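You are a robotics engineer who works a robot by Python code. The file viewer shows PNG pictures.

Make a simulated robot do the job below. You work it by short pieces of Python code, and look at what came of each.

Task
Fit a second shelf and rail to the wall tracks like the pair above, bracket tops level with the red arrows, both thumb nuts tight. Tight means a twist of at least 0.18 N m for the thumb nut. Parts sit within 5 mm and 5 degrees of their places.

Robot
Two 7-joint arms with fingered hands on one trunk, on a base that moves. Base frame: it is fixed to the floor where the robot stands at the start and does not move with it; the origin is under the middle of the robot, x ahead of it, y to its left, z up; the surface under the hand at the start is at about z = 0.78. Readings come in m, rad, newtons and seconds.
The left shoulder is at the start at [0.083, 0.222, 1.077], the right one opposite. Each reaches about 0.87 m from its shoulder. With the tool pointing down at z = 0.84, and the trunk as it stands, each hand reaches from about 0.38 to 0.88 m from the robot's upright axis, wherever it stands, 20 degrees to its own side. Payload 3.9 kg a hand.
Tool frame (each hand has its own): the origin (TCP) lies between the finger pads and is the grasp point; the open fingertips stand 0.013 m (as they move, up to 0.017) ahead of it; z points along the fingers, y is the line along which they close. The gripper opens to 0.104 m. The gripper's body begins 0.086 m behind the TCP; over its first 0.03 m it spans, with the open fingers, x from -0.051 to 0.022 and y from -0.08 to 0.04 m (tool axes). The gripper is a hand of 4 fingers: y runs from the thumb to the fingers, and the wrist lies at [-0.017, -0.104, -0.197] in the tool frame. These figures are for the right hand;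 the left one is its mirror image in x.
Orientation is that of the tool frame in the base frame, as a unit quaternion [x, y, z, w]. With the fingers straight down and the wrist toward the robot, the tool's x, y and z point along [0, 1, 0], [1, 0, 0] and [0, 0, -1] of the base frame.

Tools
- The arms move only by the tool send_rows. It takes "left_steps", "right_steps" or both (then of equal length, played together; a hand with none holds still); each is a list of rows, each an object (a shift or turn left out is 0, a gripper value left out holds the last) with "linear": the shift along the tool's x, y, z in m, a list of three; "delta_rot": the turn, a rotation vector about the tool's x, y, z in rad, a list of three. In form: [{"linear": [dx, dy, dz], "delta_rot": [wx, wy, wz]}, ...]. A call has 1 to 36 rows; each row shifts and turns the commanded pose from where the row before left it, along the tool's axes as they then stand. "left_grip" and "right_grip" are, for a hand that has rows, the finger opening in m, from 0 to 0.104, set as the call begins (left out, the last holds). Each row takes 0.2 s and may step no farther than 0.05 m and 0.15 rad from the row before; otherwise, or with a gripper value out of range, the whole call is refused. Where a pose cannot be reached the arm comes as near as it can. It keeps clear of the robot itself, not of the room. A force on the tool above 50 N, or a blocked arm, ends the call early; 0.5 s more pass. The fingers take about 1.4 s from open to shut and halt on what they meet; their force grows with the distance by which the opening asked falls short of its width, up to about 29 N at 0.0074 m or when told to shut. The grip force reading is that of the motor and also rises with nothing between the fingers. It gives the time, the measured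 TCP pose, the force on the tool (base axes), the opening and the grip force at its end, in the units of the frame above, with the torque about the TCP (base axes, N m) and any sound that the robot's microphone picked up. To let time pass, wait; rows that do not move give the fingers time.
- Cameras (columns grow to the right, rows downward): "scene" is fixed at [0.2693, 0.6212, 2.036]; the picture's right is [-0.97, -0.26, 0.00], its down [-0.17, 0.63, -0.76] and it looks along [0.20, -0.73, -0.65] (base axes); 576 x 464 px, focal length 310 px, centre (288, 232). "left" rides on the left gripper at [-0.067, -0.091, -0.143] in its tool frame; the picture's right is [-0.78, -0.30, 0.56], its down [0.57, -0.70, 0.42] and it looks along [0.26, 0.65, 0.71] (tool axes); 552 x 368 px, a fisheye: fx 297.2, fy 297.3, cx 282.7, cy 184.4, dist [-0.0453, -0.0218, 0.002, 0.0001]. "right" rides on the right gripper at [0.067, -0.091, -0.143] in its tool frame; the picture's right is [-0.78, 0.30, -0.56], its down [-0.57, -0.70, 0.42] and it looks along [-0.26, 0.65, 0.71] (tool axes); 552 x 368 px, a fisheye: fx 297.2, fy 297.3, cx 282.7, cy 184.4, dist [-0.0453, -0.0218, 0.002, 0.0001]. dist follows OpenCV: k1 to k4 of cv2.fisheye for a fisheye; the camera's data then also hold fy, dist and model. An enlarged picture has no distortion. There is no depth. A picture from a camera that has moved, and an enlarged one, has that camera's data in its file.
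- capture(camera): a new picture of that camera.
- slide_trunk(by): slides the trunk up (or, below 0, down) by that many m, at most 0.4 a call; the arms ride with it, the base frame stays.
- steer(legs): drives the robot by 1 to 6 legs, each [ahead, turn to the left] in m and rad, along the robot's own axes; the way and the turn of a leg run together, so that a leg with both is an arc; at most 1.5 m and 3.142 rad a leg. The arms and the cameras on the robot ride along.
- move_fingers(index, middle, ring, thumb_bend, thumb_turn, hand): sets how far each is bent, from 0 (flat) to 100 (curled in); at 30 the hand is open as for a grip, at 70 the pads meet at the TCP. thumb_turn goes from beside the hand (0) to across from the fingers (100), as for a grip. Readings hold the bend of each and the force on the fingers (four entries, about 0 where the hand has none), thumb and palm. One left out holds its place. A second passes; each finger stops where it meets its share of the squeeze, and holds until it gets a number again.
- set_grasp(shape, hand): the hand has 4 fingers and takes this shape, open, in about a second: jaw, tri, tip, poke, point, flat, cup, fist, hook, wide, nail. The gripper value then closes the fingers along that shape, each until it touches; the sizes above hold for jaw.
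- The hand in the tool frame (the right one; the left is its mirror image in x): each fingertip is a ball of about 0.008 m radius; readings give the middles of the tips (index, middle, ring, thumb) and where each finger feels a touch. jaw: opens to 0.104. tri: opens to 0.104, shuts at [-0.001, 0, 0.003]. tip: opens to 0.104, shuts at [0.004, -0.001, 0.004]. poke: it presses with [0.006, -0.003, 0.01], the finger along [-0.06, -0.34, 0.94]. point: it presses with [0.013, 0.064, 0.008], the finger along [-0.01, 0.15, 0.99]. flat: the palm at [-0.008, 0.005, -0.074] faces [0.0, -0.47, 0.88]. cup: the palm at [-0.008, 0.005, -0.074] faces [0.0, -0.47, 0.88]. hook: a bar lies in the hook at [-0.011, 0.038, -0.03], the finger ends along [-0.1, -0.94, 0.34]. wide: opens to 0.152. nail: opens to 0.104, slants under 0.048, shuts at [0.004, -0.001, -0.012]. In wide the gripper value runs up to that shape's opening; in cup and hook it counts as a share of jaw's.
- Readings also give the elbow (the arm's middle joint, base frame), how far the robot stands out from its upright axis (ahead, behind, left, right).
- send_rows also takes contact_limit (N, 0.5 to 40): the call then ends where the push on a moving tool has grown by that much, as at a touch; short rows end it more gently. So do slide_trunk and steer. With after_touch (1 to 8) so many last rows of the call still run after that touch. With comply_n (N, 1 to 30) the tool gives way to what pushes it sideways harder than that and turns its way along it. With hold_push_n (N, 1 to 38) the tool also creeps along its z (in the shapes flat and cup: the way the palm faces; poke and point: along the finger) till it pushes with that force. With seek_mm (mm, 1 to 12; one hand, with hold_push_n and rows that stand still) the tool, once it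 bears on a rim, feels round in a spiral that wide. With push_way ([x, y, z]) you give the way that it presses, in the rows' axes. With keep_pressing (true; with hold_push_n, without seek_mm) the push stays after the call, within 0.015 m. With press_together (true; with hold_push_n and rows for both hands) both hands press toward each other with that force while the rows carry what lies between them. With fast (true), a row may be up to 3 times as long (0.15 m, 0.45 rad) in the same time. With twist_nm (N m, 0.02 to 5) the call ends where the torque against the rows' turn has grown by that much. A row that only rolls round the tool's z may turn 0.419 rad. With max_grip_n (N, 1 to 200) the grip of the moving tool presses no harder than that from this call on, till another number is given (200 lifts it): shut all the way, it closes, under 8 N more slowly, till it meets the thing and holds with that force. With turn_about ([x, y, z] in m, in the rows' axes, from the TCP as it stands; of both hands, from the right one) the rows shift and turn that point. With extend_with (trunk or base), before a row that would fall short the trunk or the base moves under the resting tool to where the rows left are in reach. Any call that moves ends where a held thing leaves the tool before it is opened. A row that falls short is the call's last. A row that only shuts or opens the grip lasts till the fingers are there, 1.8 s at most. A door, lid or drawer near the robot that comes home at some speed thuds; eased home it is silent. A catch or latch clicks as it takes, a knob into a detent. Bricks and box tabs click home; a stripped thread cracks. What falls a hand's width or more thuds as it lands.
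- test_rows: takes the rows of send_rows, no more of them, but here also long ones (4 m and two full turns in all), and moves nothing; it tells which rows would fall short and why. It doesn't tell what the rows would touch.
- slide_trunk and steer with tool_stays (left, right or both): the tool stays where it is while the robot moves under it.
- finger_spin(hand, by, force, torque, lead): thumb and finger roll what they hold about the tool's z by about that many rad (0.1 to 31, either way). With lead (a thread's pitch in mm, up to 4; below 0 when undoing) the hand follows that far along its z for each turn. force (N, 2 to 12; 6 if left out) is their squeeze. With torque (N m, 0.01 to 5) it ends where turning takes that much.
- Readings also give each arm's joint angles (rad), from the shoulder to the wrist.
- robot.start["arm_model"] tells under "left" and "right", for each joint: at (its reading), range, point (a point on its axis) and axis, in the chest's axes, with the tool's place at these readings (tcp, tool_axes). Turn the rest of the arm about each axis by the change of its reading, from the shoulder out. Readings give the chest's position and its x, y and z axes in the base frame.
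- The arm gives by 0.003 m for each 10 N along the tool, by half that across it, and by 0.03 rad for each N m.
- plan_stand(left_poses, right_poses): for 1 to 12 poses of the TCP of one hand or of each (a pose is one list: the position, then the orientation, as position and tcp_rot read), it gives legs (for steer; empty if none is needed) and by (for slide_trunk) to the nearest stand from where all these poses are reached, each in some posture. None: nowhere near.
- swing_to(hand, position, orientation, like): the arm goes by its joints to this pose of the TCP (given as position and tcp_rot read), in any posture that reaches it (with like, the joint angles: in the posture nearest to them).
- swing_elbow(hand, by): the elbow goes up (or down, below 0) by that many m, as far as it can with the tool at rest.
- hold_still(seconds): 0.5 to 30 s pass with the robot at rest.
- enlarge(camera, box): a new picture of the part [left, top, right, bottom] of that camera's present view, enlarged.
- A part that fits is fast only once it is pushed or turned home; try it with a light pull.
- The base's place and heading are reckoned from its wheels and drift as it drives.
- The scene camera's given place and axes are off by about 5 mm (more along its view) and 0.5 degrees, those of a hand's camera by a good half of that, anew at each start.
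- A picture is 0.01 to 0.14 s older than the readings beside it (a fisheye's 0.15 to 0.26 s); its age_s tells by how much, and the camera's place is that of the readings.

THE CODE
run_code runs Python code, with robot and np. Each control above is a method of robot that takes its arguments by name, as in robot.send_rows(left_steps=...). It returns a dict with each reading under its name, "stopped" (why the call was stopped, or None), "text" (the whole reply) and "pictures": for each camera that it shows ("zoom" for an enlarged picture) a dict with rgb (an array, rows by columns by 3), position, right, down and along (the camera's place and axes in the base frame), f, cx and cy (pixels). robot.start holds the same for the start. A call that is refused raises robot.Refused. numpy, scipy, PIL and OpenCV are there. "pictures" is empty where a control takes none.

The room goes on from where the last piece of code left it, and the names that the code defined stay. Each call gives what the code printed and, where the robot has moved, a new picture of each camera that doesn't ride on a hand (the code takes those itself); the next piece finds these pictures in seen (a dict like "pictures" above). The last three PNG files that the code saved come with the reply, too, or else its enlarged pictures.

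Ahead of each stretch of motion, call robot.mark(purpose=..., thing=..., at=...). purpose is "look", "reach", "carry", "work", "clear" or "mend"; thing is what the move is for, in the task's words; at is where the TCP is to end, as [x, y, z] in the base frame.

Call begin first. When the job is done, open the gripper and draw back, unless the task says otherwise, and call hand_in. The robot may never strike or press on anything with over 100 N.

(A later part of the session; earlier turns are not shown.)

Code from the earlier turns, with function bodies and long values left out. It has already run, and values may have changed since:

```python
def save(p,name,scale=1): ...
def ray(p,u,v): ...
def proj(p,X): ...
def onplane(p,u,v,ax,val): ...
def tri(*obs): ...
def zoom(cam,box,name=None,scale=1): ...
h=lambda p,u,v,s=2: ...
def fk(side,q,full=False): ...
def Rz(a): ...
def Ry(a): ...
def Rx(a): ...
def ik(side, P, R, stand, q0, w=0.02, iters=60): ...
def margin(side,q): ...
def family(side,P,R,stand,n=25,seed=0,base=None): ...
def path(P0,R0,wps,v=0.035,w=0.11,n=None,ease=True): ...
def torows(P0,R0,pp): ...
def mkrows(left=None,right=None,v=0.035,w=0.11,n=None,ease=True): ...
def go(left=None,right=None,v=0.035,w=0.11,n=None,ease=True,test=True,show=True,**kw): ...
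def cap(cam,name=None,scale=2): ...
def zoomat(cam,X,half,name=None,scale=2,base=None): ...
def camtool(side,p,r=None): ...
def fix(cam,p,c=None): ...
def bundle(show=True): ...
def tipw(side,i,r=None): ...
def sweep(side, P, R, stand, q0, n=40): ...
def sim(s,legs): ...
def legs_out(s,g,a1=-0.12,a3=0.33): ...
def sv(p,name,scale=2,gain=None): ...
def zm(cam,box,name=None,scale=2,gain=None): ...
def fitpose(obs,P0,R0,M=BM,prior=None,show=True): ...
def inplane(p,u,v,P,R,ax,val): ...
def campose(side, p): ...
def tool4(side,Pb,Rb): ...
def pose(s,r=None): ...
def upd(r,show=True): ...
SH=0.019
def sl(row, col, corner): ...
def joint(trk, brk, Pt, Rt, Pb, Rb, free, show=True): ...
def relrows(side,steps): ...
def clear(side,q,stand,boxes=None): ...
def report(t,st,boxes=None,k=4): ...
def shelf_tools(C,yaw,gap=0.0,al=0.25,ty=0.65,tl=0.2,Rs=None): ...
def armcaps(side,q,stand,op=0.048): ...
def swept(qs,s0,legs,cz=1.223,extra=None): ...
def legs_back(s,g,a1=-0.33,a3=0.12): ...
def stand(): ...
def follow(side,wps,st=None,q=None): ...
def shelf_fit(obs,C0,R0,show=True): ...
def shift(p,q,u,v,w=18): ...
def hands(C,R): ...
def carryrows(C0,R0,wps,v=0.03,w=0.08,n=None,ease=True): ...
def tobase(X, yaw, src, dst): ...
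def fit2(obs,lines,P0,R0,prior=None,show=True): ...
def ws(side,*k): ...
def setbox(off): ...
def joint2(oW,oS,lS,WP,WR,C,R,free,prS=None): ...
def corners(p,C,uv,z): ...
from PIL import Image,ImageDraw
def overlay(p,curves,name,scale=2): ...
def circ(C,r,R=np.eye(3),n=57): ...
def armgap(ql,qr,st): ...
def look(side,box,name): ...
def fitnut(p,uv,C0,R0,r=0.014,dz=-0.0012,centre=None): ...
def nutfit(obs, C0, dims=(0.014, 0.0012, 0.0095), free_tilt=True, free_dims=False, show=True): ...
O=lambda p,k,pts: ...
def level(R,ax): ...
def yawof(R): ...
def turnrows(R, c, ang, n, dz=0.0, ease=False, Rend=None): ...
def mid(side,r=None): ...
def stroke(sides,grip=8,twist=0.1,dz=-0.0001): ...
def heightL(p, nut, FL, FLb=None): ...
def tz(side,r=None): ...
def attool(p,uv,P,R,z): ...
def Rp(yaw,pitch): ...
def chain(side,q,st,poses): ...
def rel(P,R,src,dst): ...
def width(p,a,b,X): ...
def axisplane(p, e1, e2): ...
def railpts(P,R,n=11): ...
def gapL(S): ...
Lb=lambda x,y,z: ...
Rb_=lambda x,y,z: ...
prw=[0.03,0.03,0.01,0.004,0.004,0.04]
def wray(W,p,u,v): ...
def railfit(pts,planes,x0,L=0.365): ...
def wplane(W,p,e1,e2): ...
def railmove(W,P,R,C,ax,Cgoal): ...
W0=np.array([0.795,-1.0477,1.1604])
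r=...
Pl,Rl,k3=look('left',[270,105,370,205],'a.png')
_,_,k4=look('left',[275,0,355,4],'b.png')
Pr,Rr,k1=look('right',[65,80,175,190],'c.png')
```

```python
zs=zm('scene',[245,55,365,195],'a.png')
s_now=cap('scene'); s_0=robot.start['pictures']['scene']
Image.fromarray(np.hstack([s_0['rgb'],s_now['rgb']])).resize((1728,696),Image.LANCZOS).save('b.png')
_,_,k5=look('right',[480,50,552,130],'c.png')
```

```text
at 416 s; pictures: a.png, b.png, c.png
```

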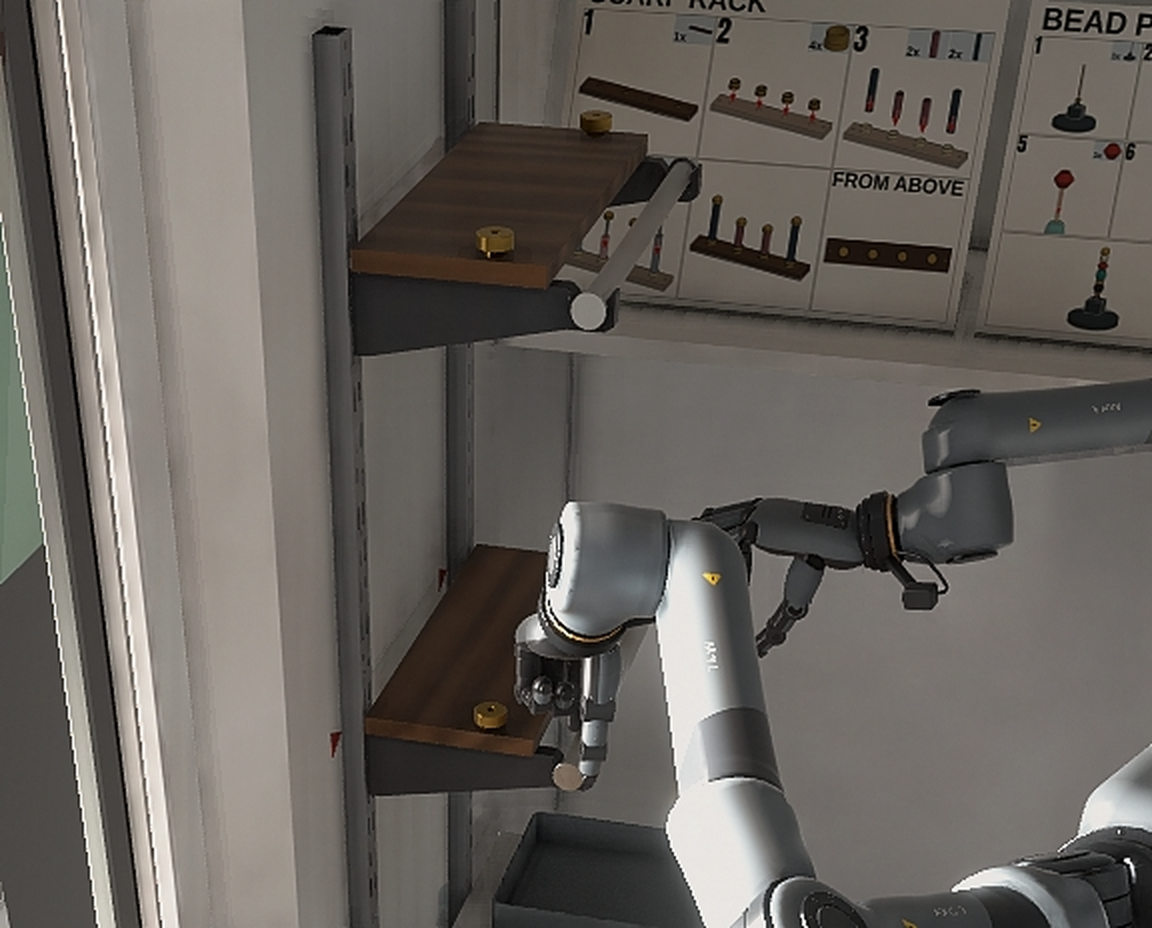

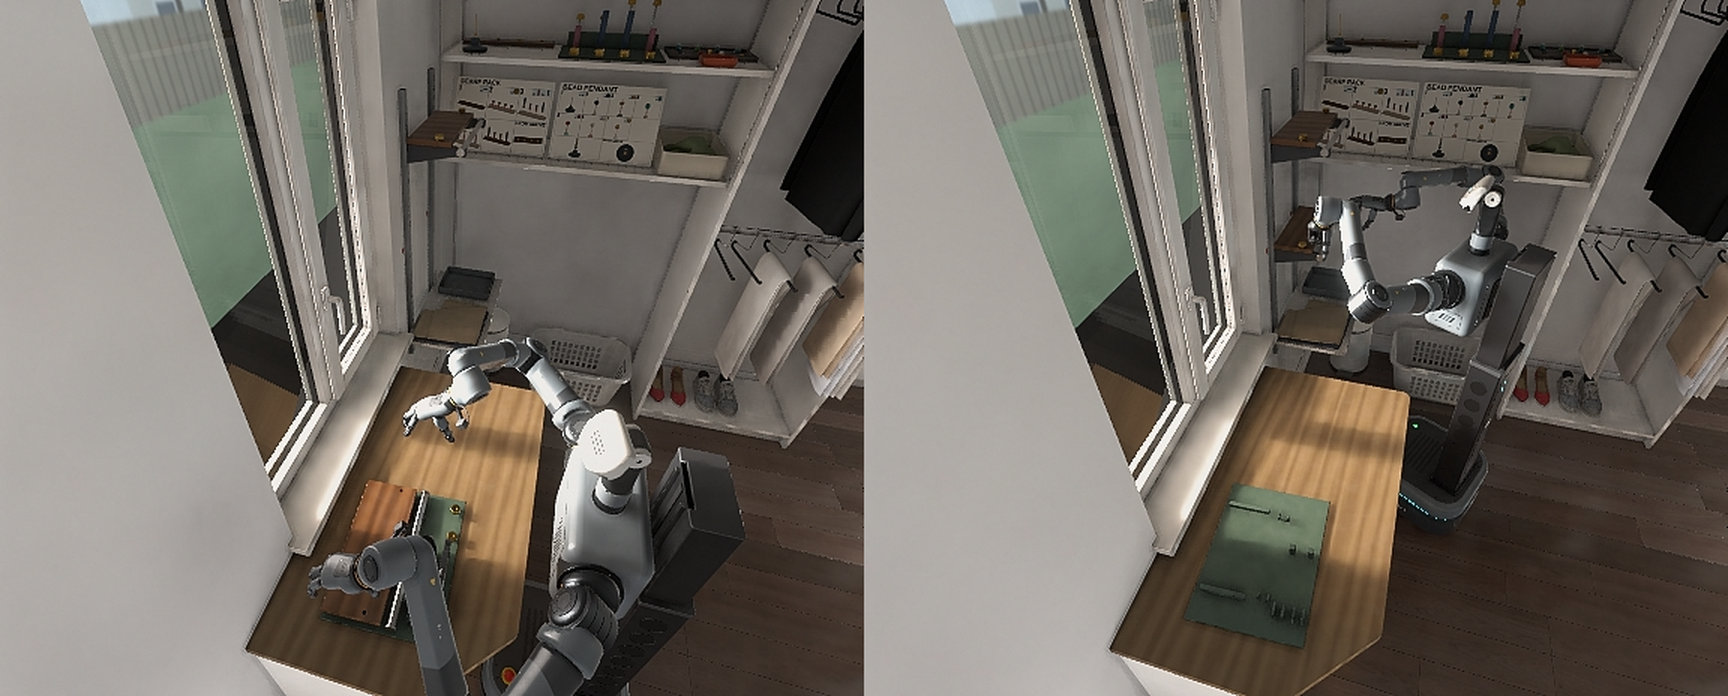

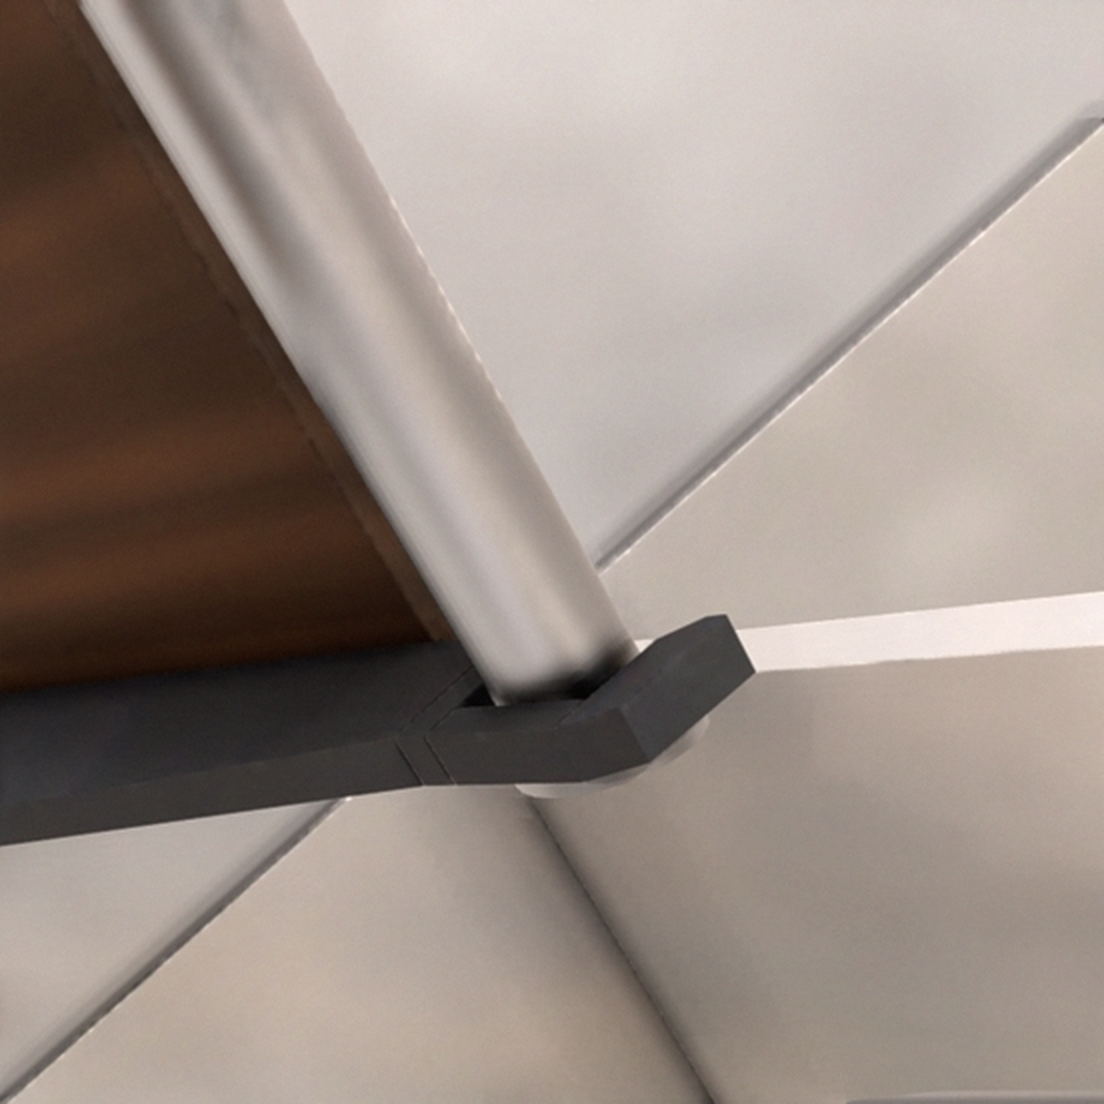

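```python
oL=[(*h(k3,358,667),Lb(-.168,.008,0)),(*h(k3,367,535),Lb(-.168,-.008,0)),(*h(k3,743,752),Lb(-.196,.008,-.0295)),(*h(k3,688,603),Lb(-.203,.008,-.001)),(*h(k3,697,466),Lb(-.203,-.008,-.001)),
    (*h(k4,564,637),Rb_(-.168,.008,0)),(*h(k4,568,574),Rb_(-.168,-.008,0)),(*h(k4,846,724),Rb_(-.196,.008,-.0295)),(*h(k4,809,505),Rb_(-.203,.008,-.001)),(*h(k4,813,440),Rb_(-.203,-.008,-.001))]
WL=fit2(oL,[],W0,np.eye(3),prw)
def atz(W,p,uv,z): o,d=wray(W,p,*uv); return (o+d*(z-o[2])/d[2]).round(4)
print('left cap outer face (want x -0.185, y 0.188)',atz(WL,k3,(550,779),-0.013))
o,n=wplane(WL,k4,((641,640),(603,1104)),((781,640),(757,1104))); print('rail x at right bracket',round(o[0]-(n[1]*(-0.17-o[1])+n[2]*(-0.013-o[2]))/n[0],4))
print('shelf FL (want -0.152, 0.185)',atz(WL,k3,(121,675),0.016),'FR',atz(WL,k4,(415,492),0.016))
# bracket height against the track's slots and the arrow, left side, right camera
oR=[(*h(k1,338,583),Lb(-.203,.008,-.001)),(*h(k1,448,662),Lb(-.203,-.008,-.001)),(*h(k1,381,807),Lb(-.196,-.008,-.0295)),(*h(k1,611,618),Lb(-.168,-.008,0)),(*h(k1,518,547),Lb(-.168,.008,0)),(*h(k1,604,427),[-.152,.185,.016]),(*h(k1,974,413),[-.002,.185,.016])]
WR=fit2(oR,[],W0,np.eye(3),prw)
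for nm,uv in (('slot top',(1065,358)),('slot bottom',(1019,422))):
    o,d=wray(WR,k1,*uv); print(nm,(o+d*(0-o[0])/d[0]).round(4))
print('expected slot bottom/top over bracket top',round(-0.0115+0.032,4),round(-0.0115+0.032+SH,4))
```

```text
res mm [0.4 0.3 0.4 0.1 0.7 0.4 0.3 0.8 0.4 0.6] [] sd [0.0005 0.0012 0.0011 0.0027 0.0035 0.0017] 
  -> [ 0.7953 -1.0476  1.1603] [-0.006  -0.0013  0.028 ]
left cap outer face (want x -0.185, y 0.188) [-0.1833  0.1866 -0.013 ]
rail x at right bracket -0.1833
shelf FL (want -0.152, 0.185) [-0.1515  0.1837  0.016 ] FR [-0.1517 -0.1869  0.016 ]
res mm [0.8 0.7 0.4 0.7 0.2 1.  0.2] [] sd [0.0017 0.0007 0.001  0.0038 0.003  0.0028] 
  -> [ 0.7951 -1.0491  1.1589] [ 0.0021 -0.0049  0.0188]
slot top [0.     0.1771 0.0398]
slot bottom [0.     0.1768 0.0209]
expected slot bottom/top over bracket top 0.0205 0.0395
at 416 s; pictures: none, as the robot has not moved
```

Request:
hand_in()

```text
Handed in.
```

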